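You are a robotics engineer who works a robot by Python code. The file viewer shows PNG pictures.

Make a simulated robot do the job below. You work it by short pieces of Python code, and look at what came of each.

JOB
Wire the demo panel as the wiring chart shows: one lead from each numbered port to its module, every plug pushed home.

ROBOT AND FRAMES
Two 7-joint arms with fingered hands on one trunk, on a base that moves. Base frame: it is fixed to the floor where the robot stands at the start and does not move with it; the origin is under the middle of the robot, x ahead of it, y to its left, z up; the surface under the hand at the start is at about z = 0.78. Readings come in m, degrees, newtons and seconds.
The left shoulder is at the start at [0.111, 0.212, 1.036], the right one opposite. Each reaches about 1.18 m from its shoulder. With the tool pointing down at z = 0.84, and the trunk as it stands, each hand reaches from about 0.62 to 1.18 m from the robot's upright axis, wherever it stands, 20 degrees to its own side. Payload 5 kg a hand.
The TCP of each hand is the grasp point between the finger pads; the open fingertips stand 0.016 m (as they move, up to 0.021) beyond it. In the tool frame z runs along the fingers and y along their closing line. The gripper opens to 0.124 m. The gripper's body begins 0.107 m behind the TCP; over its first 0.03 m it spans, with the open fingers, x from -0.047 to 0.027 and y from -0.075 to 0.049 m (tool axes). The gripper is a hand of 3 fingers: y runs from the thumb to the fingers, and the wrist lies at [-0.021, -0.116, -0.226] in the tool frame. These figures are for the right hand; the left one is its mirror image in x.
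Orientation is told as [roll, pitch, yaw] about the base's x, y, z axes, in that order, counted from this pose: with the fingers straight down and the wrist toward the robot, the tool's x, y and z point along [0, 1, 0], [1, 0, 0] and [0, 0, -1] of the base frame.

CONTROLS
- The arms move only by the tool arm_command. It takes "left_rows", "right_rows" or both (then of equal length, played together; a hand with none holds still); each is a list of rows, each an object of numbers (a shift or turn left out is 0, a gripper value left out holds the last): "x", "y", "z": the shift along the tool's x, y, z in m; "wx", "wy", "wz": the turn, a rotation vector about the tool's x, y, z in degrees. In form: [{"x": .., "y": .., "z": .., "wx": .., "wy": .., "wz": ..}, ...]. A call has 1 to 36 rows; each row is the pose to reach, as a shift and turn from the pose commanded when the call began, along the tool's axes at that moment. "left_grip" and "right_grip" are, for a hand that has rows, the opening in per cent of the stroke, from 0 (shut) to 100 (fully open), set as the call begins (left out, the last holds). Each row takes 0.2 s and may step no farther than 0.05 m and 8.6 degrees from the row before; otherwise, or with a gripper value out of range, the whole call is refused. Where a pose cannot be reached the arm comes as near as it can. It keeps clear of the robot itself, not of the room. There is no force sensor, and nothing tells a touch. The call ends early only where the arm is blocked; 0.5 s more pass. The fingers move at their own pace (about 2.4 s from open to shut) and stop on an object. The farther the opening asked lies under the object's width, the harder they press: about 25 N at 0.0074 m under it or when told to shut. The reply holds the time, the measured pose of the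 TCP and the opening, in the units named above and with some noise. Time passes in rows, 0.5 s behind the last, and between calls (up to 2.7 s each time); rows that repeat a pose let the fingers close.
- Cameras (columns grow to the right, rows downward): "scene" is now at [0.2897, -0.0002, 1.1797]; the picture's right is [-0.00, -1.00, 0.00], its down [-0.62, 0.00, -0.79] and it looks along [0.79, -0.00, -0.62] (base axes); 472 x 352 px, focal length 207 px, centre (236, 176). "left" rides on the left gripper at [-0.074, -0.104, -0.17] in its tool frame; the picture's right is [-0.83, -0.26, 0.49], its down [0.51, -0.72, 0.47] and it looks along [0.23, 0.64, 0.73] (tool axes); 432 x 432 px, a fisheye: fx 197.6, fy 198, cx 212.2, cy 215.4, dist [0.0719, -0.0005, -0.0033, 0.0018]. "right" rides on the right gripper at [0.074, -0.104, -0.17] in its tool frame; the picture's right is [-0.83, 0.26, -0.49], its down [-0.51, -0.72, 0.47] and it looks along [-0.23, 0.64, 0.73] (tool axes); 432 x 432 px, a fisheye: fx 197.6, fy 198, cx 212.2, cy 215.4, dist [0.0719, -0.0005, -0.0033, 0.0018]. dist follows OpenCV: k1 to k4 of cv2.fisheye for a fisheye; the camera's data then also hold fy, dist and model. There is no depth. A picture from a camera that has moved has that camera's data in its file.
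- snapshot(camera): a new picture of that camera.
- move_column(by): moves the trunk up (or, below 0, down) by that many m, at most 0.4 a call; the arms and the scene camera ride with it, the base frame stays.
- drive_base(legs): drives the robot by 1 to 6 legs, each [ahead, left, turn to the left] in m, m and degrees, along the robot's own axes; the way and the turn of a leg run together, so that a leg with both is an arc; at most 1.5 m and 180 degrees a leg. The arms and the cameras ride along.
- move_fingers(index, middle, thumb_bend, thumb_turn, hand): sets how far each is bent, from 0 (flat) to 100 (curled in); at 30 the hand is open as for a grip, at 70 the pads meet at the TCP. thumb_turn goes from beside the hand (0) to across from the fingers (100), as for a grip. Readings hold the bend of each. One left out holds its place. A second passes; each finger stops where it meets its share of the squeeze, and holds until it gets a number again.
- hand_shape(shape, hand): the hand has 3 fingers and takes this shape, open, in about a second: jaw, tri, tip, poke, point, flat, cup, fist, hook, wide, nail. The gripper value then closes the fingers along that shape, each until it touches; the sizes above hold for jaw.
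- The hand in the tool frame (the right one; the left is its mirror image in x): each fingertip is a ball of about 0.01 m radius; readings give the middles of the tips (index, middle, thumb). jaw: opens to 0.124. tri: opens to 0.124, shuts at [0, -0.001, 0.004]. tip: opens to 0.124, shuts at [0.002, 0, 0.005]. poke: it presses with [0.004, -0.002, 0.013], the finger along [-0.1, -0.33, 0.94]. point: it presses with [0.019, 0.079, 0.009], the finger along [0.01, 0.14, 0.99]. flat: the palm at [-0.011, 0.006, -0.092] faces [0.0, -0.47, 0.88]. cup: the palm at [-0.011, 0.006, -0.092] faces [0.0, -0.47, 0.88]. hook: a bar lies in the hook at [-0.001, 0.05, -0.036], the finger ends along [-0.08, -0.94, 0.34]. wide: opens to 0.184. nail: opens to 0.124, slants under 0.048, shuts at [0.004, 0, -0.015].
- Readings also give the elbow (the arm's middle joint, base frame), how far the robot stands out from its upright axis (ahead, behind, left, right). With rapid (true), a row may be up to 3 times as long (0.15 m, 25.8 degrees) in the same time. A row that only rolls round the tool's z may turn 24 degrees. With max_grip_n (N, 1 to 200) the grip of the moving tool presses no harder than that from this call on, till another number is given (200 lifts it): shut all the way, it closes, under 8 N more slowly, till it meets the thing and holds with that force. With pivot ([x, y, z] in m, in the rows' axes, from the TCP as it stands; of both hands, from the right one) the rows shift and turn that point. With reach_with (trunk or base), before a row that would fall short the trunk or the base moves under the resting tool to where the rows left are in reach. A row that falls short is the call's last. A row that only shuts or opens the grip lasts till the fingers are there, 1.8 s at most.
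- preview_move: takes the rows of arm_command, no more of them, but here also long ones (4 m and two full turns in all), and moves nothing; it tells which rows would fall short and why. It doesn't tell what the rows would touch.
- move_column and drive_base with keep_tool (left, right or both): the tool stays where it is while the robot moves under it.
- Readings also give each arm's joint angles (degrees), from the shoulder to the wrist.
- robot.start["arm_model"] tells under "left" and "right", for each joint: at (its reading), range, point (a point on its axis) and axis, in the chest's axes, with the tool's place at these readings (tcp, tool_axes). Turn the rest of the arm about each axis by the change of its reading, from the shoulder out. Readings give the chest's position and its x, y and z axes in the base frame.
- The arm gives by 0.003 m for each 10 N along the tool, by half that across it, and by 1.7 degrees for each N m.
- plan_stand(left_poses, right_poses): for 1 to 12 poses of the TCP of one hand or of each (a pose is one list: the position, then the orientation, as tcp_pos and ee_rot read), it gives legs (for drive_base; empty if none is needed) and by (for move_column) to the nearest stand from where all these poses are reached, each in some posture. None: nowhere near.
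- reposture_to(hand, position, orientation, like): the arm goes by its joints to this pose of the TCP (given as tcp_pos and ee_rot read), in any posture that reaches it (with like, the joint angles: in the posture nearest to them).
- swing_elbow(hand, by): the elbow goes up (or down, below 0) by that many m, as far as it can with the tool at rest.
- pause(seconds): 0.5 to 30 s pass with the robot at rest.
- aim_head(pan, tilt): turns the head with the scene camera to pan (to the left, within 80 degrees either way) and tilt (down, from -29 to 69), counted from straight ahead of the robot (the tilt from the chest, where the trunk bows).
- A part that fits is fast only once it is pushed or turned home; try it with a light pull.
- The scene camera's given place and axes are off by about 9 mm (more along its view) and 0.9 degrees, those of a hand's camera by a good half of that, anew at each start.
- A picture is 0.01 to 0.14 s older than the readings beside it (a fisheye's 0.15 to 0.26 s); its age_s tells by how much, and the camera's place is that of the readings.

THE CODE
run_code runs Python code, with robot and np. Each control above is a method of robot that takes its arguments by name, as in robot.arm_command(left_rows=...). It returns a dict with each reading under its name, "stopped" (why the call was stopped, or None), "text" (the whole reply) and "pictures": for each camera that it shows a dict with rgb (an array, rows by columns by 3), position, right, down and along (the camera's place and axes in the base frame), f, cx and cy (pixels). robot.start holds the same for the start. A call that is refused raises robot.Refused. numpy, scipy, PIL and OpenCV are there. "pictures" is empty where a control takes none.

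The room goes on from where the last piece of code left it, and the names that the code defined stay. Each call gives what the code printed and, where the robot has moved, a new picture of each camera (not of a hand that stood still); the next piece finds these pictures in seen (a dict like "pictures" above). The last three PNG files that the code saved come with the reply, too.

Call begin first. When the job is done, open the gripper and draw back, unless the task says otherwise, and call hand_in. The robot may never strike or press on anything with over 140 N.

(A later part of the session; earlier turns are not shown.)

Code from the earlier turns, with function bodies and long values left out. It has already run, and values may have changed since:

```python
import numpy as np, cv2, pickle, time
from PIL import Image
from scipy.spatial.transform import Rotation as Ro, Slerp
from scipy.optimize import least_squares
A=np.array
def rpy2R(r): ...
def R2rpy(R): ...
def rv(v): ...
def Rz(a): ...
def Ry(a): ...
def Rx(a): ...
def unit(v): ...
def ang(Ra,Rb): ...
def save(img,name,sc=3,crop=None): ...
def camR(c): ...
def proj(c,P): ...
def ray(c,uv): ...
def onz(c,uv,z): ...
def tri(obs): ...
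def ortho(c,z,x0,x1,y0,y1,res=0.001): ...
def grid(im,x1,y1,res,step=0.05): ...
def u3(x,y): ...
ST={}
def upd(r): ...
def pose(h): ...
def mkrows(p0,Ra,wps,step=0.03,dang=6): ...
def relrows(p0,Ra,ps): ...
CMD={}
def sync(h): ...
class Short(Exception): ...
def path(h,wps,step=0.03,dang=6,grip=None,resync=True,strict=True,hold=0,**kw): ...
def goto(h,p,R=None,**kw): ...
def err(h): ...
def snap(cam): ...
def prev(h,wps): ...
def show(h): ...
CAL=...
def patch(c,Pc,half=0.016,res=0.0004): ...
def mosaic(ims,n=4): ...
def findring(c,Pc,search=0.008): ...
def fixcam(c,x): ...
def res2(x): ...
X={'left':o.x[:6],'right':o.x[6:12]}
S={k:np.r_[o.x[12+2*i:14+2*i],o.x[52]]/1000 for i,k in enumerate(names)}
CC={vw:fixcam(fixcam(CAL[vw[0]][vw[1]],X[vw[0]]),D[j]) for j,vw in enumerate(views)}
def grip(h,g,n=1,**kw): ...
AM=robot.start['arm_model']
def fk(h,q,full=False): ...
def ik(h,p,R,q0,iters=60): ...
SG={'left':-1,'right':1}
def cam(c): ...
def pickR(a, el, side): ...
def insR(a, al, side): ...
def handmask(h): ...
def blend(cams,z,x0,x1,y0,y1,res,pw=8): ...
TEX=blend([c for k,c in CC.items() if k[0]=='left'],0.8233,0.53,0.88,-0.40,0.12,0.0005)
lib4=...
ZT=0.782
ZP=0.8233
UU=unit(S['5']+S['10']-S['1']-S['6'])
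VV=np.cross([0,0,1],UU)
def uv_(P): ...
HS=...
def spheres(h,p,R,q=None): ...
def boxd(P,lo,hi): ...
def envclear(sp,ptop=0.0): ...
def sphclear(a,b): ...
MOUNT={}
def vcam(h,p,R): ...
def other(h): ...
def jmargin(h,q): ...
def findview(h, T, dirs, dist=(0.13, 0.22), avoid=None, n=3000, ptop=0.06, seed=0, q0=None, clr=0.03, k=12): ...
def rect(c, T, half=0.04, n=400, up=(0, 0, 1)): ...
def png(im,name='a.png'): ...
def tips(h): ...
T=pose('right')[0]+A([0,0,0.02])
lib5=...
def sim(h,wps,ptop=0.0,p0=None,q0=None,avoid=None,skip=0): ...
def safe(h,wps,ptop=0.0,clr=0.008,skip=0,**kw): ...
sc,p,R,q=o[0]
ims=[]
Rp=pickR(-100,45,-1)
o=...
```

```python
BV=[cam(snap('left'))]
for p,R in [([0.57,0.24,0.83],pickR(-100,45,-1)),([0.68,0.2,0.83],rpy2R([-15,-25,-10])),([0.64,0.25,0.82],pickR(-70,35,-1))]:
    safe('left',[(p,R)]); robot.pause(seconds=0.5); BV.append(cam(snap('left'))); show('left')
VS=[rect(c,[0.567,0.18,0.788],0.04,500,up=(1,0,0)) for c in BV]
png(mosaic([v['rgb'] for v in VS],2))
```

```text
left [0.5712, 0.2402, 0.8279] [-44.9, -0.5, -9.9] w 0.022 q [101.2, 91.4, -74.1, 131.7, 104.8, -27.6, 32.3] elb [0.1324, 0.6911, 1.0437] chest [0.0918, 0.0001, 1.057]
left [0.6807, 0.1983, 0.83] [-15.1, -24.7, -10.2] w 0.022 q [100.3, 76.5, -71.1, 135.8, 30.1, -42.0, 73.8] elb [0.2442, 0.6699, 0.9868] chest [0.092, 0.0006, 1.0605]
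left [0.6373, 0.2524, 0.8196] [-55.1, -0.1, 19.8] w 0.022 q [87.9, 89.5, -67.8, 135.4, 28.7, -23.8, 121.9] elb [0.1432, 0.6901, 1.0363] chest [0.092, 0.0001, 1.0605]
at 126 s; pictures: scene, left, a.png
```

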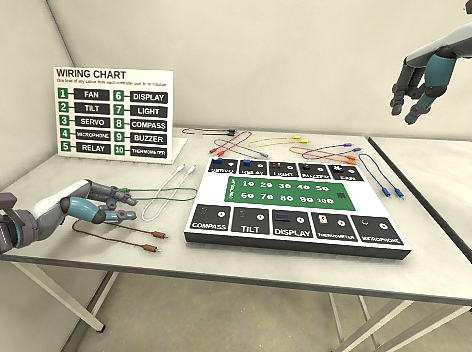

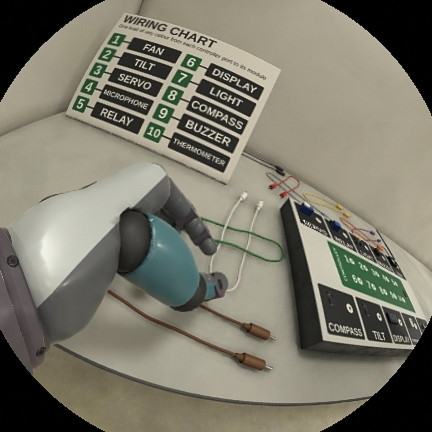

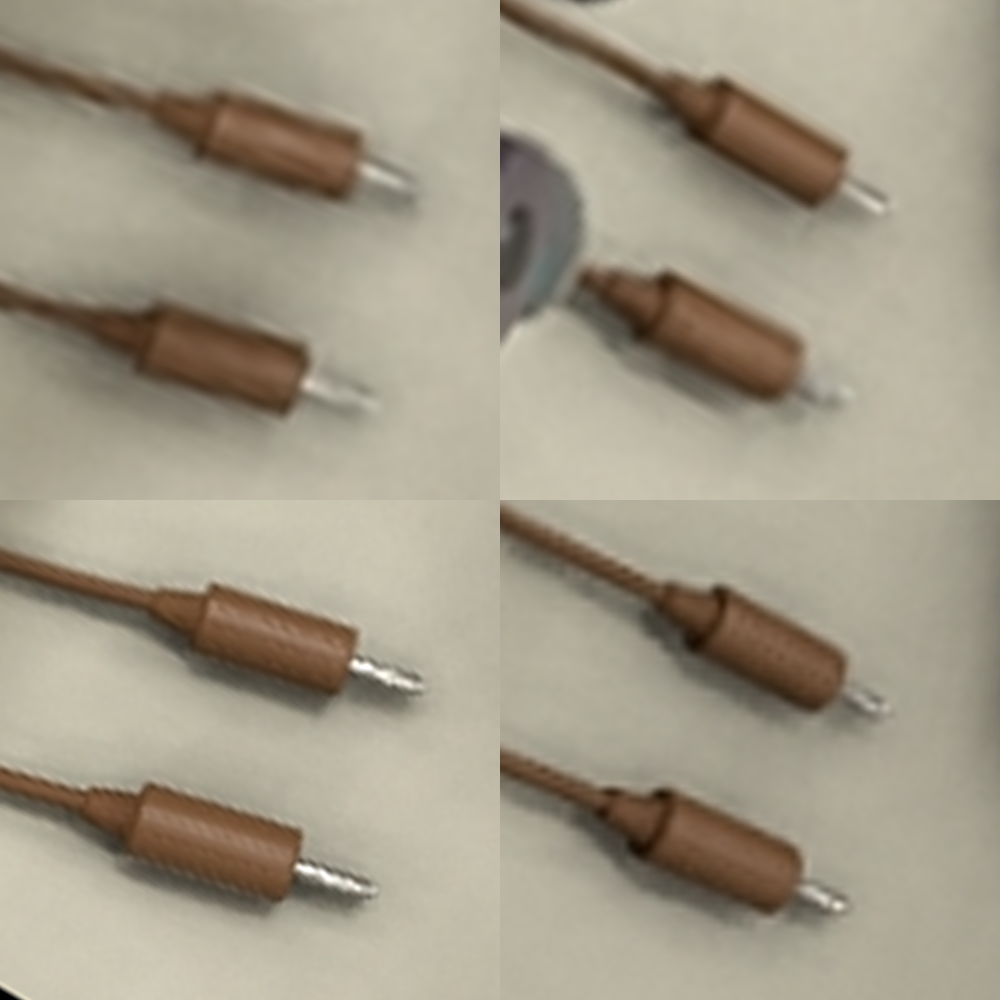

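```python
lib6=r'''
from scipy.ndimage import map_coordinates, gaussian_filter1d
PL=dict(L=0.024,r=0.0057,pin=0.013)
def contour(cp,F,d,L=None,r=None):
    L=L or PL['L']; r=r or PL['r']
    w=cp-(F-d*L/2); ca=unit(w)@d; wp=w-(w@d)*d; e1=unit(wp); e2=np.cross(d,e1); k=r/np.linalg.norm(wp)
    pts=[];ins=[]
    for sg in(-1,1):
        n=sg*e2*np.sqrt(1-k*k)+e1*k
        for s_ in np.linspace(0.06,0.94,16): pts.append(F-d*L*s_+n*r); ins.append(-n)
    for s0,sg in((0,1),(-L,-1)):
        vis=((cp-F-d*s0)@d)*sg>0
        for a in np.radians([-72,-60,-48,-36,36,48,60,72] if sg>0 else [-75,-62,62,75]):
            n=(np.cos(a)*e1*(-1 if vis else 1)+np.sin(a)*e2)
            pts.append(F+d*s0+n*r); t=(-np.sin(a)*e1*(-1 if vis else 1)+np.cos(a)*e2)
            m=unit(np.cross(t,unit(w))); m*=np.sign(m@(-d*L/2-d*s0-n*r)); ins.append(m)
    return A(pts),A(ins)
def samp(c,uv):
    if 'f32' not in c: c['f32']=c['rgb'].astype(np.float32)
    sh=uv.shape[:-1]; u=uv.reshape(-1,1,2).astype(np.float32)
    return cv2.remap(c['f32'],u[...,0],u[...,1],cv2.INTER_CUBIC).reshape(*sh,3)
def occluded(cp,Q,sp):
    if sp is None or not len(sp): return np.zeros(len(Q),bool)
    D=Q-cp; Ln=np.linalg.norm(D,axis=1); D=D/Ln[:,None]; W=sp[:,:3]-cp; t=D@W.T
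    dd=np.sqrt(np.maximum((W**2).sum(1)[None]-t*t,0)); 
    return ((dd<sp[:,3])&(t-np.sqrt(np.maximum(sp[:,3]**2-dd**2,0))<Ln[:,None]+0.002)&(t>0)).any(1)
COL=dict(brown=(125,82,55),green=(45,120,55),white=(235,232,215),black=(35,35,33),red=(190,45,40),gray=(128,128,122),yellow=(205,170,45),orange=(215,110,45),purple=(105,55,130),blue=(35,75,145))
def like(px,col):
    c0=A(COL[col],float); px=np.maximum(px,1.); s=px.sum(-1,keepdims=True)
    dc=np.linalg.norm(px/s-c0/c0.sum(),axis=-1); sat=np.linalg.norm(c0/c0.sum()-A([.35,.34,.31]))
    dl=np.log(s[...,0]/c0.sum())
    if col=='white': return np.exp(-(dc/0.05)**2-(np.minimum(dl,0)/0.3)**2)
    if col=='black': return np.exp(-(dc/0.1)**2-(np.maximum(dl,0)/0.5)**2)
    if col=='gray': return np.exp(-(dc/0.04)**2-(dl/0.35)**2)
    return np.exp(-(dc/(0.62*sat))**2-(dl/1.0)**2)
def edges(c,F,d,col,rng,occ=None,**kw):
    Q,N=contour(c['position'],F,d,**kw); uv=proj(c,Q); n=proj(c,Q+N*0.001)-uv; sc=np.linalg.norm(n,axis=1); n=n/sc[:,None]
    ts=np.arange(-rng-0.0016,rng+0.00161,0.0001); I=samp(c,uv[:,None]+n[:,None]*(ts*1000)[None,:,None]*sc[:,None,None])
    G=np.linalg.norm(gaussian_filter1d(I,2.5,axis=1,order=1),axis=-1)*10; Lk=like(I,col); k=15
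    score=G[:,k:-k]*Lk[:,2*k:]*(1.05-Lk[:,:-2*k])*np.exp(-0.5*(ts[k:-k]/rng)**2)
    j=score.argmax(1); ii=np.arange(len(j)); w=score[ii,j]; j=j+k
    for it in range(4):
        j=np.clip(j,1,len(ts)-2); j=j+np.where(G[ii,j+1]>G[ii,j],1,np.where(G[ii,j-1]>G[ii,j],-1,0))
    ok=(w>2.5)&(abs(ts[j])<rng)&~occluded(c['position'],Q,occ)&(np.hypot(uv[:,0]-c['cx'],uv[:,1]-c['cy'])<(228 if 'dist' in c else 999))
    return uv+n*(ts[j]*1000*sc)[:,None],n,sc,np.where(ok,np.minimum(1,w/15)**0.5,0)
def fitplug(cams,F,d,col,occ=None,z=None,sizes=False,rngs=(0.003,0.002,0.0012,0.001),prior=None,verbose=False):
    F=A(F,float); d=unit(d); kw={}
    if sizes: kw=dict(L=PL['L'],r=PL['r'])
    F00=F.copy(); d00=d.copy()
    for rng in rngs:
        E=[edges(c,F,d,col,rng,occ,**kw) for c in cams]
        e1=unit(np.cross(d,[0.1,0.3,0.9] if abs(d[2])<0.7 else [1,0,0])); e2=np.cross(d,e1)
        def un(x):
            dd=unit(d+(x[3]*e1+x[4]*e2)/12); return F+x[:3]/1000,dd,(dict(L=kw['L']+x[5]/1000,r=kw['r']+x[6]/1000) if sizes else {})
        def res(x):
            F2,d2,k2=un(x); out=[]
            for c,(e,n,sc,w) in zip(cams,E):
                out.append(((proj(c,contour(c['position'],F2,d2,**k2)[0])-e)*n).sum(1)*w/0.3)
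            out.append((F2-F00)*1000/8); out.append((d2-d00)/0.3)
            if z is not None: out.append(A([(F2[2]-z)*1000/0.1,d2[2]/0.005]))
            if prior is not None: out.append(prior(F2,d2))
            return np.concatenate(out)
        o=least_squares(res,np.zeros(7 if sizes else 5),loss='cauchy',f_scale=1.5); F,d,kw=un(o.x)
    r=o.fun; info=[]; i=0
    for e,n,sc,w in E:
        rr=r[i:i+len(w)]; i+=len(w); g=(w>0)&(abs(rr)<2.5); info.append((int(g.sum()),int((w>0).sum()),round(float(np.sqrt((rr[g]**2).mean())*0.3),2) if g.any() else None))
    if sizes: info.append(kw)
    return F,d,info
def drawplug(v,F,d,color=(0,255,255)):
    im=v['rgb']; Q,_=contour(v['position'],F,d)
    for q in proj(v,Q): cv2.circle(im,(int(q[0]*8),int(q[1]*8)),8,color,-1,cv2.LINE_AA,3)
    for s_ in(0.004,0.008,PL['pin']):
        q=proj(v,F+d*s_); cv2.circle(im,(int(q[0]*8),int(q[1]*8)),12,(255,0,255),-1,cv2.LINE_AA,3)
    return im
def mark(v,Q,color=(255,0,0),r=2):
    for q in proj(v,np.atleast_2d(Q)): cv2.circle(v['rgb'],(int(q[0]*8),int(q[1]*8)),int(r*8),color,-1,cv2.LINE_AA,3)
def az(d): return float(np.degrees(np.arctan2(d[1],d[0])))
def hv(a): return A([np.cos(np.radians(a)),np.sin(np.radians(a)),0])
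'''
open('lib6.py','w').write(lib6); exec(lib6)
fits=[]
for pts in ([(298,362),(298,365),(350,160),(337,182)],[(298,382),(297,365),(290,368),(290,380)]):
    pass
for uvs in ([(352,170),(328,182),(347,165),(330,185)],[(298,382),(290,370),(293,368),(285,383)]):
    F,e=tri([(v,A(u)) for v,u in zip(VS,uvs)])
    F,d,info=fitplug(BV,F,hv(-102),'brown',sizes=True); print(F,az(d),d[2],info); fits.append((F,d))
    print('tip',tri([(v,A(u)) for v,u in zip(VS,[(417,190),(389,210),(426,189),(391,212)] if len(fits)==1 else [(380,407),(353,399),(378,392),(351,409)])])[0]-F)
VS=[rect(c,[0.567,0.18,0.788],0.035,400,up=(1,0,0)) for c in BV]
for v in VS:
    for F,d in fits: drawplug(v,F,d)
png(mosaic([v['rgb'] for v in VS],2))
```

```text
[0.5824 0.1644 0.7869] -101.30247674710964 -0.21123359830572555 [(22, 30, 0.19), (43, 44, 0.35), (25, 27, 0.3), (27, 30, 0.32), {'L': np.float64(0.023324835363348433), 'r': np.float64(0.005276206337250228)}]
tip [-0.0047 -0.0127  0.0027]
[0.5469 0.1748 0.7878] -103.95847494918651 -0.16506637861664744 [(38, 38, 0.15), (29, 36, 0.45), (18, 22, 0.38), (40, 42, 0.36), {'L': np.float64(0.02299567197495265), 'r': np.float64(0.005945414516989941)}]
tip [-0.0034 -0.015   0.0011]
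at 126 s; pictures: a.png
```

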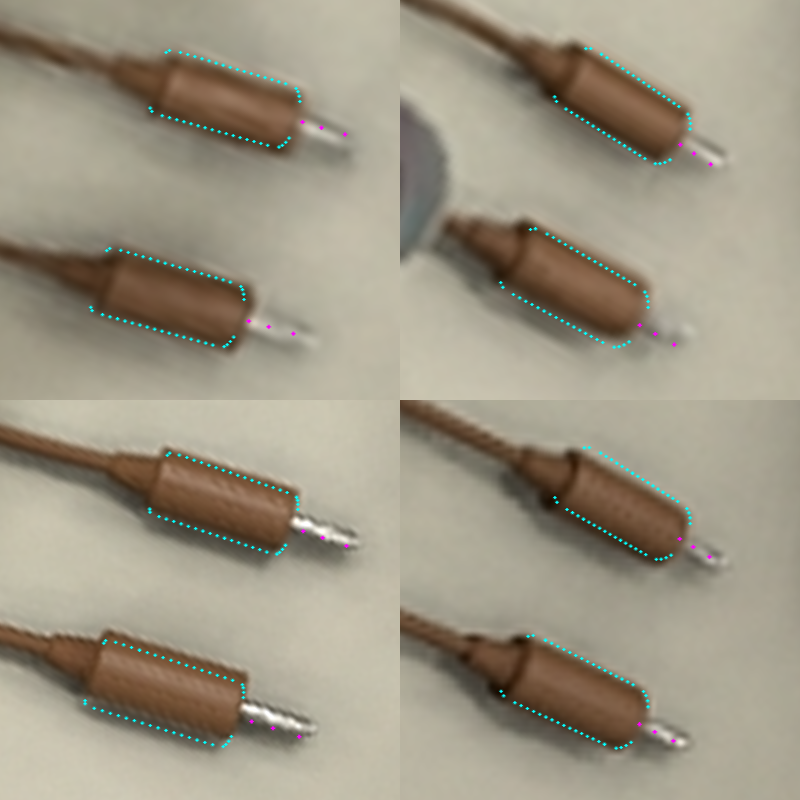

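```python
lib7=r'''
_tg=cv2.GaussianBlur(TEX.astype(np.float32).mean(-1),(0,0),0.8)
def _texpt(i,j): return np.stack([0.88-i*0.0005,0.12-j*0.0005,np.full(np.shape(i),ZP)],-1)
def _feats():
    g=cv2.GaussianBlur(_tg,(0,0),1.5); e=cv2.boxFilter(cv2.cornerMinEigenVal(g,5),-1,(21,21))
    I,J=np.meshgrid(np.arange(g.shape[0]),np.arange(g.shape[1]),indexing='ij'); u,v=uv_(_texpt(I,J))
    m=(u>-0.232)&(u<0.217)&(v>-0.163)&(v<0.115)
    for k in S:
        if not k.isdigit():
            a,b=uv_(S[k]); m&=~((u>a-0.075)&(u<a-0.006)&(v>b-0.022)&(v<b+0.035))
    m&=~((u>0.105)&(u<0.16)&(v>-0.05)&(v<0.0))
    e=e*m; out=[]
    for k in S:
        i,j=int(round((0.88-S[k][0])/0.0005)),int(round((0.12-S[k][1])/0.0005)); out.append((i,j)); e[max(i-22,0):i+23,max(j-22,0):j+23]=0
    t=e.max()*0.03
    while e.max()>t:
        i,j=np.unravel_index(e.argmax(),e.shape); out.append((i,j)); e[max(i-24,0):i+25,max(j-24,0):j+25]=0
    return out
FEATS=_feats()
def align(c,verbose=False,thr=0.86,sig=(1.0,0.2)):
    """correct a (mount-calibrated) picture's pose by the panel print"""
    hm=handmask(c['name']) if c['name']!='scene' else np.ones(c['rgb'].shape[:2],np.uint8)
    x=np.zeros(6); g=c['rgb'].astype(np.float32).mean(-1); H=17; gg=np.arange(-H,H+1); 
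    for sr in (12,4):
        cc=fixcam(c,x); O=[]; g2=np.arange(-H-sr,H+sr+1)
        for i,j in FEATS:
            Pc=_texpt(A(i),A(j)); w=cc['position']-Pc; Ln=np.linalg.norm(w); se=w[2]/Ln
            if se<0.2 or -w@cc['along']<0.2*Ln: continue
            uv=proj(cc,Pc)
            if not(6<uv[0]<g.shape[1]-7 and 6<uv[1]<g.shape[0]-7) or not hm[int(uv[1]),int(uv[0])]: continue
            I,J=np.meshgrid(i+g2,j+g2,indexing='ij'); q=proj(cc,_texpt(I,J)).astype(np.float32); im=cv2.remap(g,q[...,0],q[...,1],cv2.INTER_CUBIC)
            # blur the template like the view
            s1=Ln/c['f']/0.0005*(0.75 if c['name']=='right' else 0.5); a=unit(w[:2]); b=A([-a[1],a[0]]); k=np.stack(np.meshgrid(np.arange(-10,11),np.arange(-10,11),indexing='ij'),-1)
            sa=np.sqrt(max((s1/se)**2-1.5,0.2)); sb=np.sqrt(max(s1**2-1.5,0.2))
            if sa>7: continue
            K=np.exp(-0.5*((k@a/sa)**2+(k@b/sb)**2)); K/=K.sum()
            t=cv2.filter2D(_tg[i-H-10:i+H+11,j-H-10:j+H+11],-1,K.astype(np.float32))[10:-10,10:-10]
            if t.shape!=(2*H+1,2*H+1): continue
            m=cv2.matchTemplate(im,t,cv2.TM_CCOEFF_NORMED); a_,b_=np.unravel_index(m.argmax(),m.shape)
            if m[a_,b_]<thr or a_ in(0,2*sr) or b_ in(0,2*sr): continue
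            di=0.5*(m[a_-1,b_]-m[a_+1,b_])/(m[a_-1,b_]-2*m[a_,b_]+m[a_+1,b_]); dj=0.5*(m[a_,b_-1]-m[a_,b_+1])/(m[a_,b_-1]-2*m[a_,b_]+m[a_,b_+1])
            O.append((Pc,proj(cc,_texpt(A(i+a_+di-sr),A(j+b_+dj-sr)))))
        if len(O)<4:
            d=dict(c); d['al']=(len(O),None,x*0); return d
        Q=A([o[0] for o in O]); U=A([o[1] for o in O]); sg=np.repeat(sig,3) if c['name']!='scene' else np.repeat([8,1],3)
        o=least_squares(lambda x:np.r_[(proj(fixcam(c,x),Q)-U).ravel()/0.15,x/sg*0.6],x,loss='soft_l1',f_scale=1.0); x=o.x
    d=fixcam(c,x); r=o.fun[:-6]*0.15; d['al']=(len(O),round(float(np.median(abs(r))),2),x.round(2)); return d
'''
open('lib7.py','w').write(lib7); exec(lib7); print(len(FEATS))
BA=[align(c) for c in BV]
for c in BA: print(c['al'])
for c0,c in zip(BV,BA): print(onz(c,proj(c0,A([0.567,0.18,0.788])),0.788))
for F,d in fits:
    F,d,info=fitplug(BA,F,hv(az(d)),'brown',sizes=True); print(F,az(d),d[2],info)
    for c in BV:
        F2,d2,info=fitplug([c],F,hv(az(d)),'brown',sizes=True,z=0.789); print('  ',F2,az(d2),info)
sc=align(snap('scene')); print(sc['al'])
```

```text
141
(102, 0.07, array([ 3.27,  2.13, -1.24,  0.87, -0.13,  1.06]))
(46, 0.07, array([ 1.91, -0.63, -0.12,  0.07, -0.13,  0.13]))
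(56, 0.04, array([ 1.67, -0.86, -0.14,  0.14, -0.15, -0.01]))
(49, 0.04, array([ 1.89, -1.49,  0.52,  0.14, -0.04,  0.03]))
[0.5697 0.1794 0.788 ]
[0.5675 0.1783 0.788 ]
[0.5674 0.1782 0.788 ]
[0.5694 0.1779 0.788 ]
[0.5839 0.1619 0.7862] -103.6546673956493 -0.0853007967086594 [(44, 44, 0.22), (44, 44, 0.16), (44, 44, 0.17), (44, 44, 0.13), {'L': np.float64(0.025335468724649163), 'r': np.float64(0.0059554752663117366)}]
   [0.5807 0.1639 0.789 ] -104.80827657756237 [(44, 44, 0.17), {'L': np.float64(0.023981235979327362), 'r': np.float64(0.006060235319271949)}]
   [0.582  0.1656 0.789 ] -106.38743828844987 [(44, 44, 0.08), {'L': np.float64(0.02444805841578149), 'r': np.float64(0.005736545531981942)}]
   [0.5823 0.164  0.789 ] -106.08136177741407 [(44, 44, 0.14), {'L': np.float64(0.025385636908123455), 'r': np.float64(0.0058468009990747275)}]
   [0.5805 0.166  0.789 ] -105.72730396449097 [(44, 44, 0.1), {'L': np.float64(0.02446514894471067), 'r': np.float64(0.0059425614732658595)}]
[0.549  0.1715 0.7865] -105.01917642632877 -0.04236914395047658 [(44, 44, 0.17), (44, 44, 0.2), (44, 44, 0.26), (42, 42, 0.18), {'L': np.float64(0.025366429919578177), 'r': np.float64(0.0059520037027447235)}]
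   [0.5462 0.1729 0.789 ] -105.35732527802834 [(42, 42, 0.1), {'L': np.float64(0.02418019617357665), 'r': np.float64(0.006017215543892328)}]
   [0.5477 0.175  0.789 ] -105.81566472595523 [(44, 44, 0.13), {'L': np.float64(0.024730342683098358), 'r': np.float64(0.005912615265985443)}]
   [0.5482 0.1736 0.789 ] -105.94024177544217 [(42, 44, 0.24), {'L': np.float64(0.025379892358509702), 'r': np.float64(0.005723551588915674)}]
   [0.5464 0.1752 0.789 ] -105.67764283193941 [(43, 43, 0.11), {'L': np.float64(0.023990907289279786), 'r': np.float64(0.00592853562822353)}]
(101, 0.07, array([-3.5 , -2.83,  4.83, -0.19,  0.87,  0.02]))
at 126 s; pictures: none, as the robot has not moved
```

```python
PL.update(L=0.025,r=0.006,pin=0.014)
def settle(h,p,R,tol=0.0003,n=3):
    for i in range(n):
        pp,RR=pose(h)
        if np.linalg.norm(pp-p)<tol and ang(RR,R)<0.3: break
        goto(h,p,R,hold=1)
def mid(h): t=A(ST[h+'_fingertips']); return (t[0]+t[2])/2
h='left'; grip(h,16.5); print(ST['left_fingertips'])
Rp=pickR(-105.5,45,-1); G=A([0.5825,0.1645,0.787])-hv(-105.5)*0.016
p=G+A([0,0,0.035])-Rp@mid(h)
safe(h,[(p+A([0,0,0.03]),Rp),(p,Rp)]); settle(h,p,Rp); robot.pause(seconds=0.7)
c=cam(snap(h)); ca=align(c); print(ca['al'])
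for cc in (c,ca):
    for F,d in fits:
        F2,d2,info=fitplug([cc],F,hv(-105),'brown',z=0.787); print(F2,az(d2),info)
print(tips(h)); show(h)
v=rect(c,G,0.04,500,up=(1,0,0)); mark(v,tips(h)[[0,2]]); png(v['rgb'])
```

```text
[[-0.0021, 0.0198, 0.0051], [0.0128, -0.0042, -0.0569], [0.0002, -0.021, 0.003]]
(64, 0.09, array([ 2.24, -1.51, -0.73,  0.05, -0.14,  0.12]))
[0.5839 0.1651 0.787 ] -103.43061425227147 [(11, 11, 0.14)]
[0.5485 0.1745 0.787 ] -105.89118820974947 [(44, 44, 0.17)]
[0.5847 0.1627 0.787 ] -102.79737223881827 [(11, 11, 0.12)]
[0.549  0.1723 0.787 ] -105.95090137322933 [(44, 44, 0.16)]
[[0.6052 0.1728 0.8221]
 [0.5963 0.2314 0.8557]
 [0.5666 0.1865 0.8221]]
left [0.5874, 0.1829, 0.8243] [-44.8, 0.1, -15.2] w 0.0209 q [99.1, 82.5, -69.5, 130.5, 98.4, -32.2, 38.4] elb [0.2005, 0.6815, 1.0084] chest [0.0942, 0.0001, 1.0555]
at 131 s; pictures: scene, left, a.png
```

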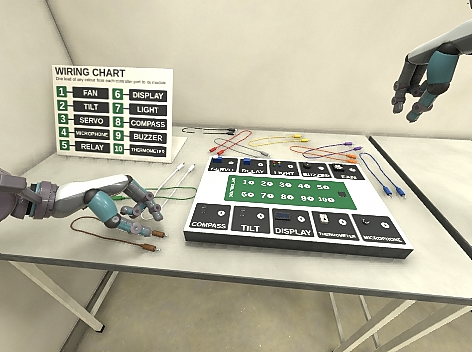

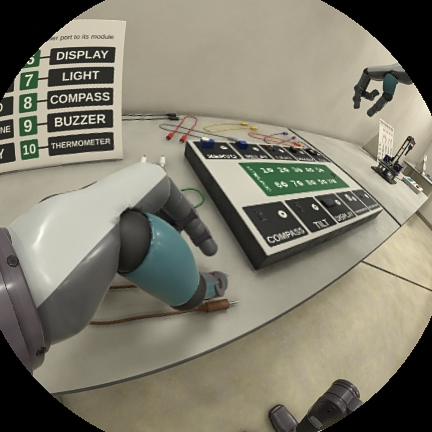

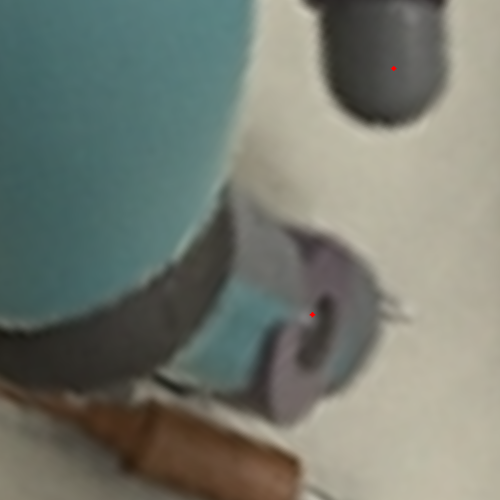

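```python
G=A([0.5835,0.1648,0.787])-hv(-105.5)*0.016
p=G+A([0,0,0.014])-Rp@mid(h)
goto(h,p,Rp,step=0.01); settle(h,p,Rp); print(err(h),tips(h)[[0,2]].ravel())
sync(h)
for i in range(12):
    goto(h,CMD[h][0]-A([0,0,0.001]),CMD[h][1],resync=False,hold=1)
    e=err(h); print(e,tips(h)[[0,2]].ravel(),ST[h+'_fingertips'][0],ST[h+'_fingertips'][2])
    if e[0][2]>1.5: break
c=cam(snap(h)); v=rect(c,G,0.04,400,up=(1,0,0)); mark(v,tips(h)[[0,2]]); png(v['rgb'])
```

```text
(array([-0.9988, -0.1647,  1.608 ]), np.float64(0.64)) [0.6061 0.1732 0.8026 0.5675 0.1869 0.8027]
(array([-1. , -0.2, -1.5]), np.float64(0.0)) [0.6051 0.173  0.8001 0.5665 0.1867 0.8002] [-0.0021, 0.0198, 0.0051] [0.0002, -0.021, 0.003]
(array([ 0.2,  0.1, -0.6]), np.float64(0.0)) [0.6063 0.1733 0.8    0.5677 0.187  0.8001] [-0.0021, 0.0198, 0.0051] [0.0002, -0.021, 0.003]
(array([ 0.7, -0.4, -0.1]), np.float64(0.0)) [0.6068 0.1728 0.7995 0.5682 0.1865 0.7996] [-0.0021, 0.0198, 0.0051] [0.0002, -0.021, 0.003]
(array([-0.7, -0.6, -1. ]), np.float64(0.0)) [0.6054 0.1726 0.7976 0.5668 0.1863 0.7977] [-0.0021, 0.0198, 0.0051] [0.0002, -0.021, 0.003]
(array([-0.2,  0.1, -0.9]), np.float64(0.0)) [0.6059 0.1733 0.7967 0.5673 0.187  0.7968] [-0.0021, 0.0198, 0.0051] [0.0002, -0.021, 0.003]
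(array([-0.5,  0.2, -0.5]), np.float64(0.0)) [0.6056 0.1734 0.7961 0.567  0.1871 0.7962] [-0.0021, 0.0198, 0.0051] [0.0002, -0.021, 0.003]
(array([ 0.6,  0.3, -1.3]), np.float64(0.0)) [0.6067 0.1735 0.7943 0.5681 0.1872 0.7944] [-0.0021, 0.0198, 0.0051] [0.0002, -0.021, 0.003]
(array([ 0.6,  0. , -1.4]), np.float64(0.0)) [0.6067 0.1732 0.7932 0.5681 0.1869 0.7933] [-0.0021, 0.0198, 0.0051] [0.0002, -0.021, 0.003]
(array([ 0.6,  0.2, -0.7]), np.float64(0.0)) [0.6067 0.1734 0.7929 0.5681 0.1871 0.793 ] [-0.0021, 0.0198, 0.0051] [0.0002, -0.021, 0.003]
(array([0.4, 0.5, 1.3]), np.float64(0.14)) [0.6064 0.1737 0.7938 0.5671 0.1862 0.7943] [-0.0021, 0.0198, 0.0051] [-0.001, -0.0214, 0.0038]
(array([0.6, 0. , 2.4]), np.float64(0.14)) [0.6066 0.1732 0.7939 0.5673 0.1857 0.7944] [-0.0021, 0.0198, 0.0051] [-0.001, -0.0214, 0.0038]
at 139 s; pictures: scene, left, a.png
```

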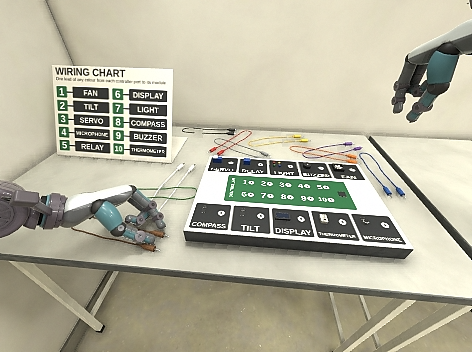

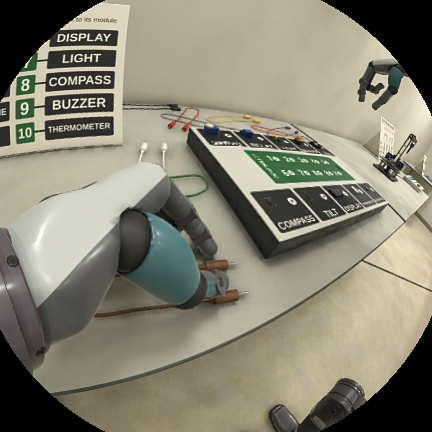

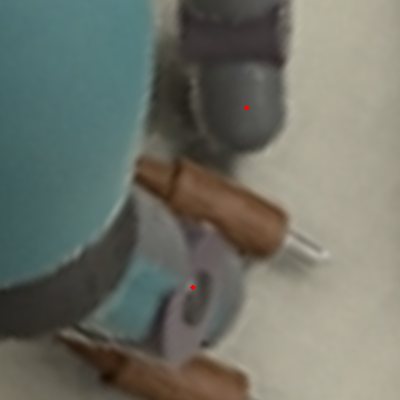

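```python
goto(h,CMD[h][0]+A([0,0,0.001]),CMD[h][1],resync=False)
grip(h,0,max_grip_n=15); print(ST['left_width'],ST['left_fingertips'],tips(h)[[0,2]].ravel(),err(h))
robot.pause(seconds=0.5); c1=cam(snap(h))
goto(h,CMD[h][0]+A([0,0,0.03]),CMD[h][1],resync=False,step=0.006); robot.pause(seconds=1.0)
c2=cam(snap(h)); print(ST['left_width'],ST['left_fingertips'],err(h))
png(mosaic([rect(c1,G,0.03,400,up=(1,0,0))['rgb'],rect(c2,G+A([0,0,0.03]),0.03,400,up=(1,0,0))['rgb']],2))
```

```text
0.0027 [[-0.0041, 0.0052, 0.0041], [0.0125, -0.0047, -0.0642], [-0.0019, -0.0082, 0.0021]] [0.5928 0.1763 0.7985 0.5806 0.1827 0.7984] (array([1. , 0. , 3.7]), np.float64(0.1))
0.0 [[-0.004, 0.0036, 0.0032], [0.0129, -0.0035, -0.0658], [-0.0006, -0.0074, 0.0019]] (array([ 0.3, -0.4, -0.7]), np.float64(0.1))
at 144 s; pictures: scene, left, a.png
```

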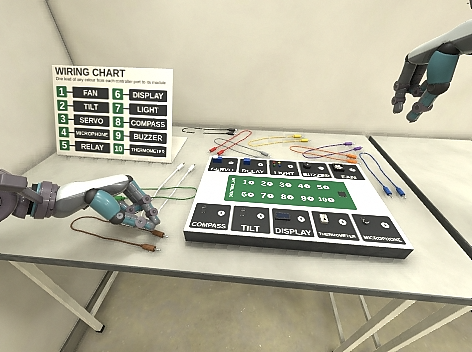

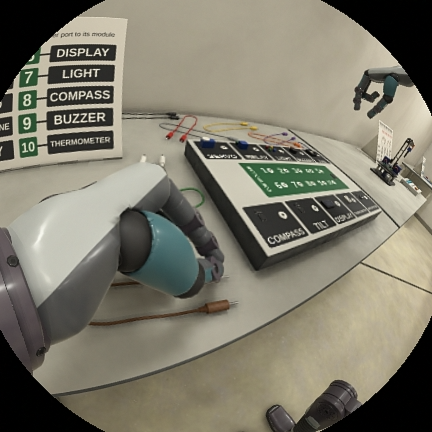

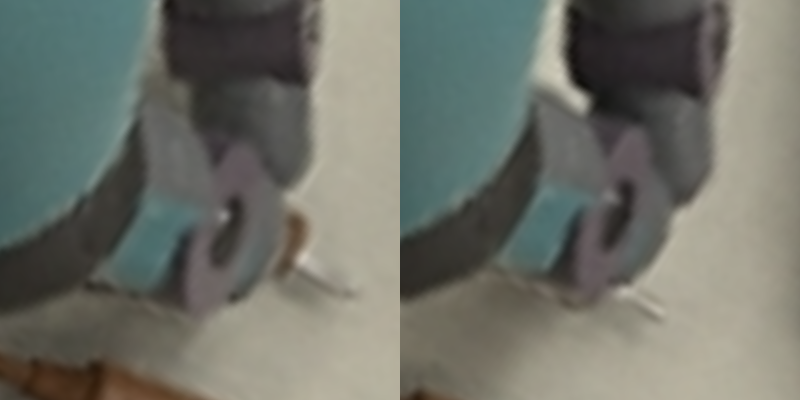

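```python
grip(h,16.5); print(ST['left_fingertips'])
G2=A([0.63,0.16,0.787]); p=G2+A([0,0,0.012])-Rp@mid(h)
goto(h,p+A([0,0,0.025]),Rp,step=0.01); goto(h,p,Rp,step=0.01,resync=False,hold=1)
for i in range(14):
    goto(h,CMD[h][0]-A([0,0,0.001]),CMD[h][1],resync=False,hold=1)
    e=err(h); print(round((CMD[h][0]+CMD[h][1]@mid(h))[2],4),e[0],e[1],tips(h)[[0,2],2],ST[h+'_fingertips'][0],ST[h+'_fingertips'][2])
    if e[0][2]>4: break
goto(h,CMD[h][0]+A([0,0,0.03]),CMD[h][1],resync=False,step=0.01); robot.pause(seconds=0.7)
c=cam(snap(h)); ca=align(c); print(ca['al'],ca['position']-c['position'])
v=rect(c,G,0.04,400,up=(1,0,0)); png(v['rgb'])
```

```text
[[-0.0012, 0.0192, 0.0055], [0.0132, -0.0032, -0.0568], [0.0002, -0.0213, 0.0029]]
0.798 [-0.6     1.6781  0.2837] 0.14 [0.7979 0.7987] [-0.0012, 0.0192, 0.0055] [0.0002, -0.0213, 0.0029]
0.797 [-0.5     1.6781  1.3837] 0.14 [0.798  0.7988] [-0.0012, 0.0192, 0.0055] [0.0002, -0.0213, 0.0029]
0.796 [-0.5     1.3781  1.7837] 0.22 [0.7974 0.7982] [-0.0012, 0.0192, 0.0055] [0.0002, -0.0213, 0.0029]
0.795 [ 0.4    -0.0219 -0.0163] 0.22 [0.7946 0.7954] [-0.0012, 0.0192, 0.0055] [0.0002, -0.0213, 0.0029]
0.794 [ 0.5    -0.4219  1.6837] 0.22 [0.7953 0.7961] [-0.0012, 0.0192, 0.0055] [0.0002, -0.0213, 0.0029]
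0.793 [-0.8     0.1781  0.2837] 0.22 [0.7929 0.7937] [-0.0012, 0.0192, 0.0055] [0.0002, -0.0213, 0.0029]
0.7921 [-0.9     0.2781  1.1837] 0.22 [0.7928 0.7939] [-0.0012, 0.0192, 0.0055] [-0.0004, -0.021, 0.0031]
0.7914 [0.3    1.0781 1.5837] 0.2 [0.7922 0.7937] [-0.0012, 0.0192, 0.0055] [-0.0011, -0.0191, 0.0032]
0.7901 [0.5    0.8781 2.4837] 0.2 [0.7921 0.7931] [-0.0012, 0.0192, 0.0055] [-0.0007, -0.0213, 0.0035]
0.7895 [-0.3     0.0781  2.5837] 0.14 [0.7911 0.7931] [-0.0012, 0.0192, 0.0055] [-0.0008, -0.0211, 0.0024]
0.7875 [-0.2     0.2781  3.7837] 0.14 [0.7913 0.7913] [-0.0012, 0.0192, 0.0055] [-0.0009, -0.0208, 0.0054]
0.7865 [-0.2    -0.2219  5.0837] 0.22 [0.7916 0.7916] [-0.0012, 0.0192, 0.0055] [-0.0009, -0.0208, 0.0054]
(80, 0.07, array([ 1.84,  0.19, -0.13,  0.05, -0.07,  0.01])) [-0.0011 -0.0014  0.0004]
at 156 s; pictures: scene, left, a.png
```

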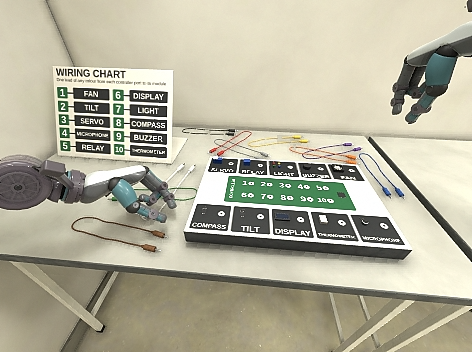

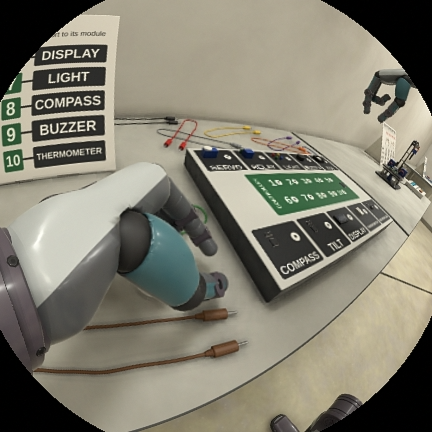

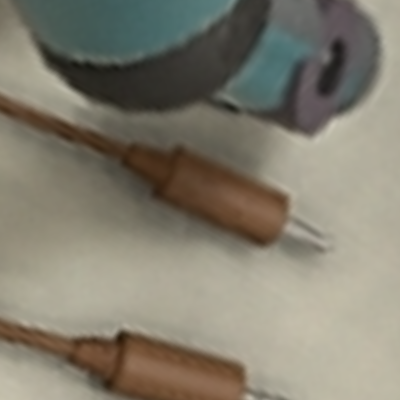

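```python
F,d,info=fitplug([c],A([0.5835,0.1648,0.787]),hv(-105),'brown',z=0.787); print(F,az(d),info)
G=F-d*0.014; Rp=pickR(az(d),45,-1)
av=spheres('left',G,Rp,ST['left_joint angles'])
o=findview('right',G,d+A([0,0,0.5]),dist=(0.14,0.25),avoid=av,ptop=0.02)
for sc,p,R,q in o[:5]: print(round(sc,2),p,R2rpy(R),q.round(0),vcam('right',p,R)['position'],prev('right',[(p,R)])['text'][:60],sim('right',[(p,R)]))
```

```text
[0.5842 0.164  0.787 ] -110.13781313063848 [(44, 44, 0.2)]
9.42 [0.4952 0.2242 0.895 ] [-134.9817   56.0468  118.0348] [ 148.   21. -131.  138.  -46.  -39.  -20.] [0.5289 0.022  0.8842] every row is in reach
right fingertips at the last pose, as  {'ik': 0.0, 'arm': 0.071, 'jm': 5.839, 'table': -0.029, 'wall': 0.302, 'panel': 0.026, 'chart': 0.329, 'q': array([  92.,   34.,  -77.,  138., -146.,   30.,   52.])}
9.77 [0.633  0.1601 0.8979] [ -0.35   -58.0184  81.0417] [ 110.   43.  -85.  118. -153.   -8. -133.] [ 0.5309 -0.0179  0.9002] every row is in reach
right fingertips at the last pose, as  {'ik': 0.0, 'arm': 0.031, 'jm': 13.611, 'table': 0.086, 'wall': 0.307, 'panel': 0.045, 'chart': 0.223, 'q': array([ 111.,   43.,  -87.,  118., -146.,   -8., -139.])}
9.89 [0.4722 0.2084 0.8724] [-100.3996   53.8889  153.5814] [ 121.   36.  -98.  138. -124.   22.   62.] [0.5315 0.013  0.8935] every row is in reach
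right fingertips at the last pose, as  {'ik': 0.0, 'arm': 0.09, 'jm': 5.658, 'table': 0.029, 'wall': 0.303, 'panel': 0.043, 'chart': 0.331, 'q': array([ 121.,   36.,  -98.,  138., -124.,   21.,   62.])}
9.95 [0.4917 0.201  0.9072] [-142.8784   54.617   109.9862] [ 144.   26. -130.  140.  -48.  -40.  -27.] [ 0.5209 -0.0012  0.8873] every row is in reach
right fingertips at the last pose, as  {'ik': 0.0, 'arm': 0.077, 'jm': 3.549, 'table': -0.057, 'wall': 0.302, 'panel': 0.033, 'chart': 0.337, 'q': array([  86.,   36.,  -72.,  140., -147.,   29.,   47.])}
10.08 [0.5078 0.2101 0.8675] [-96.4272  52.7723 149.0962] [ 116.   36.  -92.  137. -130.   29.   71.] [0.5413 0.0091 0.8923] every row is in reach
right fingertips at the last pose, as  {'ik': 0.0, 'arm': 0.057, 'jm': 7.005, 'table': 0.029, 'wall': 0.302, 'panel': 0.034, 'chart': 0.32, 'q': array([ 117.,   36.,  -93.,  137., -130.,   29.,   71.])}
at 156 s; pictures: scene
```

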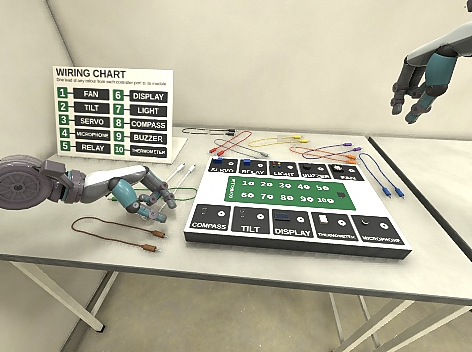

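```python
lib8=r'''
def blendsync(h,a):
    if h not in CMD or a>=1: return sync(h)
    if a<=0: return
    p,R=pose(h); p0,Ra=CMD[h]
    if np.linalg.norm(p-p0)>0.006 or ang(R,Ra)>2.5: print('resync',h,err(h)); return sync(h)
    CMD[h]=(p0+a*(p-p0),Ra@Ro.from_rotvec(a*Ro.from_matrix(Ra.T@R).as_rotvec()).as_matrix())
def path(h,wps,step=0.03,dang=6,grip=None,a=0.3,strict=True,hold=0,**kw):
    blendsync(h,a)
    ps=mkrows(*CMD[h],wps,step,dang); ps+= [ps[-1]]*hold
    while ps:
        ch=[]
        for q in ps[:36]:
            if ch and ang(CMD[h][1],q[1])>170: break
            ch.append(q)
        ps=ps[len(ch):]
        k={h+'_rows':relrows(*CMD[h],ch)}; k.update(kw)
        if grip is not None: k[h+'_grip']=float(grip); grip=None
        r=upd(robot.arm_command(**k)); CMD[h]=ch[-1]
        if r['stopped']:
            print('STOPPED',r['stopped']); sync(h)
            if strict: raise Short(r['stopped'])
            return r
    return r
def rel(h,d,step=0.01,**kw): return path(h,[(CMD[h][0]+A(d,float),CMD[h][1])],step=step,a=0,**kw)
def mid(h): t=A(ST[h+'_fingertips']); return (t[0]+t[2])/2
def wait(t=0.5): upd(robot.pause(seconds=t))
def fing(h): t=A(ST[h+'_fingertips'])*1000; return 'w %.1f I %s T %s'%(ST[h+'_width']*1000,t[0].round(1),t[2].round(1))
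'''
open('lib8.py','w').write(lib8); exec(lib8)
sc,p,R,q=o[1]
safe('right',[(p+A([-0.025,-0.03,0.015]),R)]); show('right')
h='left'; M=A([-0.001,-0.0007,0.004])
p=G+A([0,0,0.005])-Rp@M
path(h,[(p+A([0,0,0.03]),Rp)],step=0.015); path(h,[(p+A([0,0,0.008]),Rp)],step=0.01); print(err(h))
rel(h,[0,0,-0.0105],step=0.004,hold=1); print(err(h),fing(h),tips(h)[[0,2],2])
ims=[rect(cam(snap('right')),G,0.035,350)['rgb']]
for g in (10,6,0):
    grip(h,g,max_grip_n=4); wait(0.5); print(err(h),fing(h),tips(h)[[0,2],2]); ims.append(rect(cam(snap('right')),G,0.035,350)['rgb'])
png(mosaic(ims,4))
```

```text
right [0.6103, 0.1309, 0.9118] [-0.3, -57.8, 81.1] w 0.023 q [113.8, 47.5, -88.3, 123.2, -138.1, -8.5, -145.0] elb [0.4479, -0.5406, 0.9606] chest [0.0929, 0.0004, 1.0578]
(array([ 0.5028, -0.0315, -0.7153]), np.float64(0.32))
(array([0.2028, 0.7685, 2.2847]), np.float64(0.26)) w 21.3 I [-1.2 19.2  5.5] T [ -2.3 -21.2   2.5] [0.7909 0.7937]
(array([-1.4972,  0.3685,  1.9847]), np.float64(0.04)) w 12.6 I [-3.2 12.6  5.1] T [ -3.1 -14.4   2.5] [0.7923 0.794 ]
(array([-1.4972,  0.5685,  2.0847]), np.float64(0.04)) w 11.1 I [-3.  12.4  3.4] T [ -3.1 -14.4   2.5] [0.7934 0.7941]
(array([-1.4972,  0.5685,  2.0847]), np.float64(0.04)) w 11.1 I [-3.  12.4  3.4] T [ -3.1 -14.4   2.5] [0.7934 0.7941]
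at 168 s; pictures: scene, right, left, a.png
```

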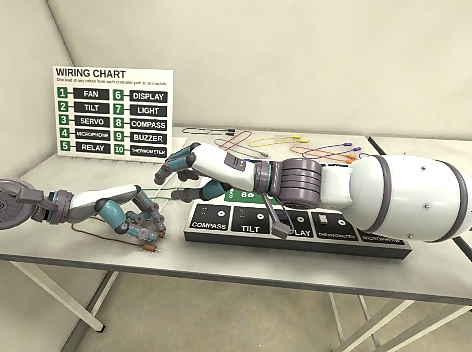

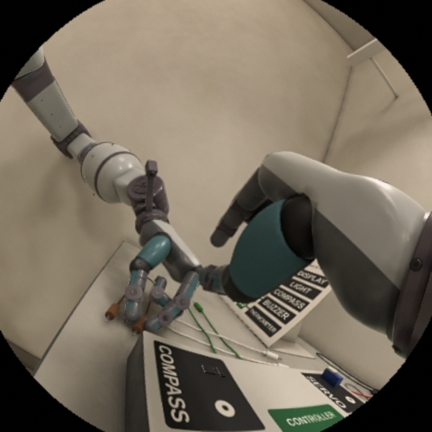

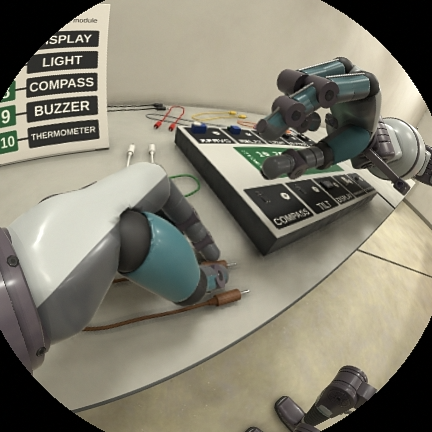

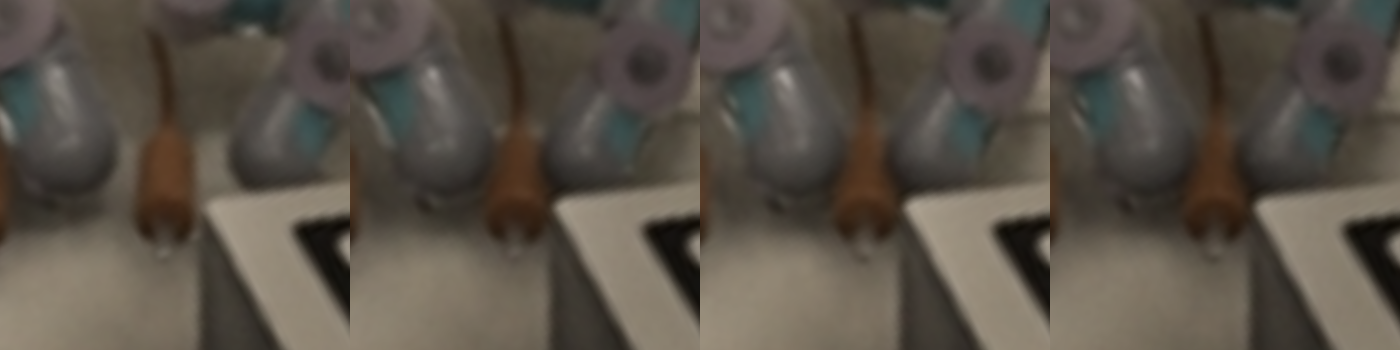

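```python
ims=[]
rel(h,[0,0,0.01],step=0.003); wait(0.5); print(err(h),fing(h)); ims.append(rect(cam(snap('right')),G+A([0,0,0.01]),0.035,350)['rgb'])
rel(h,[0,0,0.03],step=0.008); wait(0.5); print(err(h),fing(h)); ims.append(rect(cam(snap('right')),G+A([0,0,0.04]),0.035,350)['rgb'])
wait(5); print(err(h),fing(h)); ims.append(rect(cam(snap('right')),G+A([0,0,0.04]),0.035,350)['rgb'])
ims.append(rect(cam(snap('left')),G+A([0,0,0.04]),0.035,350)['rgb'])
png(mosaic(ims,4))
```

```text
(array([-1.1972, -0.0315, -0.0153]), np.float64(0.17)) w 0.0 I [-3.5  3.4  5.1] T [  0.4 -11.    4.5]
(array([-0.2972,  0.6685,  1.6847]), np.float64(0.11)) w 0.0 I [-3.5  5.   5.5] T [  0.4 -11.    4.5]
(array([-0.3972,  0.5685,  1.6847]), np.float64(0.11)) w 0.0 I [-3.5  5.   5.5] T [  0.4 -11.    4.5]
at 178 s; pictures: scene, left, a.png
```

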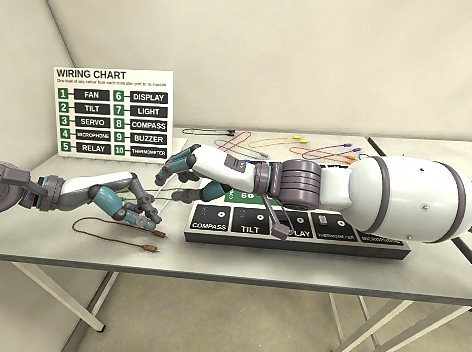

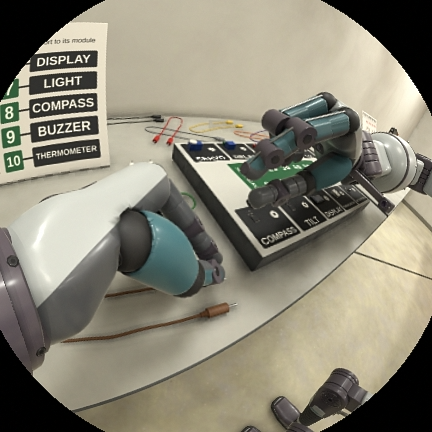

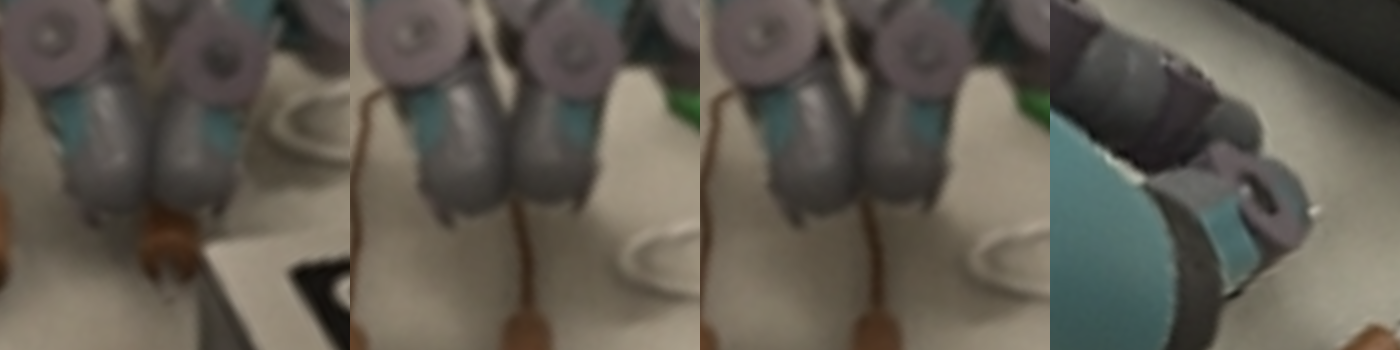

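```python
def look(h,F,d,col,z=0.787):
    wait(0.5); c=cam(snap(h)); F,d,info=fitplug([c],F,d,col,z=z,rngs=(0.005,0.003,0.002,0.0012,0.001)); return F,d,info,c
def rv_(T,half=0.03,n=300,c='right'): return rect(cam(snap(c)),T,half,n)['rgb']
grip(h,17,max_grip_n=200); Rp=pickR(az(d),35,-1)
path(h,[(G+A([0.035,0.01,0.025]),Rp)],step=0.015)
F,d,info,c=look(h,F,d,'brown'); print(F,az(d),info)
G=F-d*0.014; Rp=pickR(az(d),35,-1); p=G+A([0,0,0.005])-Rp@M
path(h,[(p+A([0,0,0.02]),Rp)],step=0.015); path(h,[(p+A([0,0,0.008]),Rp)],step=0.01); print(err(h))
rel(h,[0,0,-0.014],step=0.004,hold=1); print(err(h),fing(h),tips(h)[:,2]); ims=[rv_(G)]
grip(h,0,max_grip_n=5); print(err(h),fing(h),tips(h)[[0,2],2]); ims.append(rv_(G))
rel(h,[0,0,0.008],step=0.004); print(err(h),fing(h),tips(h)[[0,2],2]); ims.append(rv_(G))
rel(h,[0,0,0.012],step=0.004); wait(); print(err(h),fing(h),tips(h)[[0,2],2]); ims.append(rv_(G))
png(mosaic(ims,4))
```

```text
[0.5837 0.1667 0.787 ] -112.45065745884924 [(34, 34, 0.17)]
(array([-0.3192,  0.5783,  0.2273]), np.float64(0.23))
(array([1.7808, 0.9783, 4.9273]), np.float64(0.39)) w 23.9 I [-2.9 20.1  5.1] T [ -3.5 -22.1   3.1] [0.792  0.8141 0.7934]
(array([0.3808, 1.3783, 3.0273]), np.float64(0.11)) w 22.4 I [-2.9 14.1  3. ] T [ -3.5 -16.5   1.5] [0.7912 0.7925]
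(array([ 0.0808,  0.0783, -0.1727]), np.float64(0.21)) w 20.3 I [-2.9 14.1  3. ] T [ -1.1 -15.6   1.6] [0.7959 0.7953]
(array([-0.3192,  0.4783, -1.4727]), np.float64(0.21)) w 0.0 I [-2.7  8.6  5.2] T [-0.5 -7.4  3.5] [0.8052 0.8044]
at 189 s; pictures: scene, left, a.png
```

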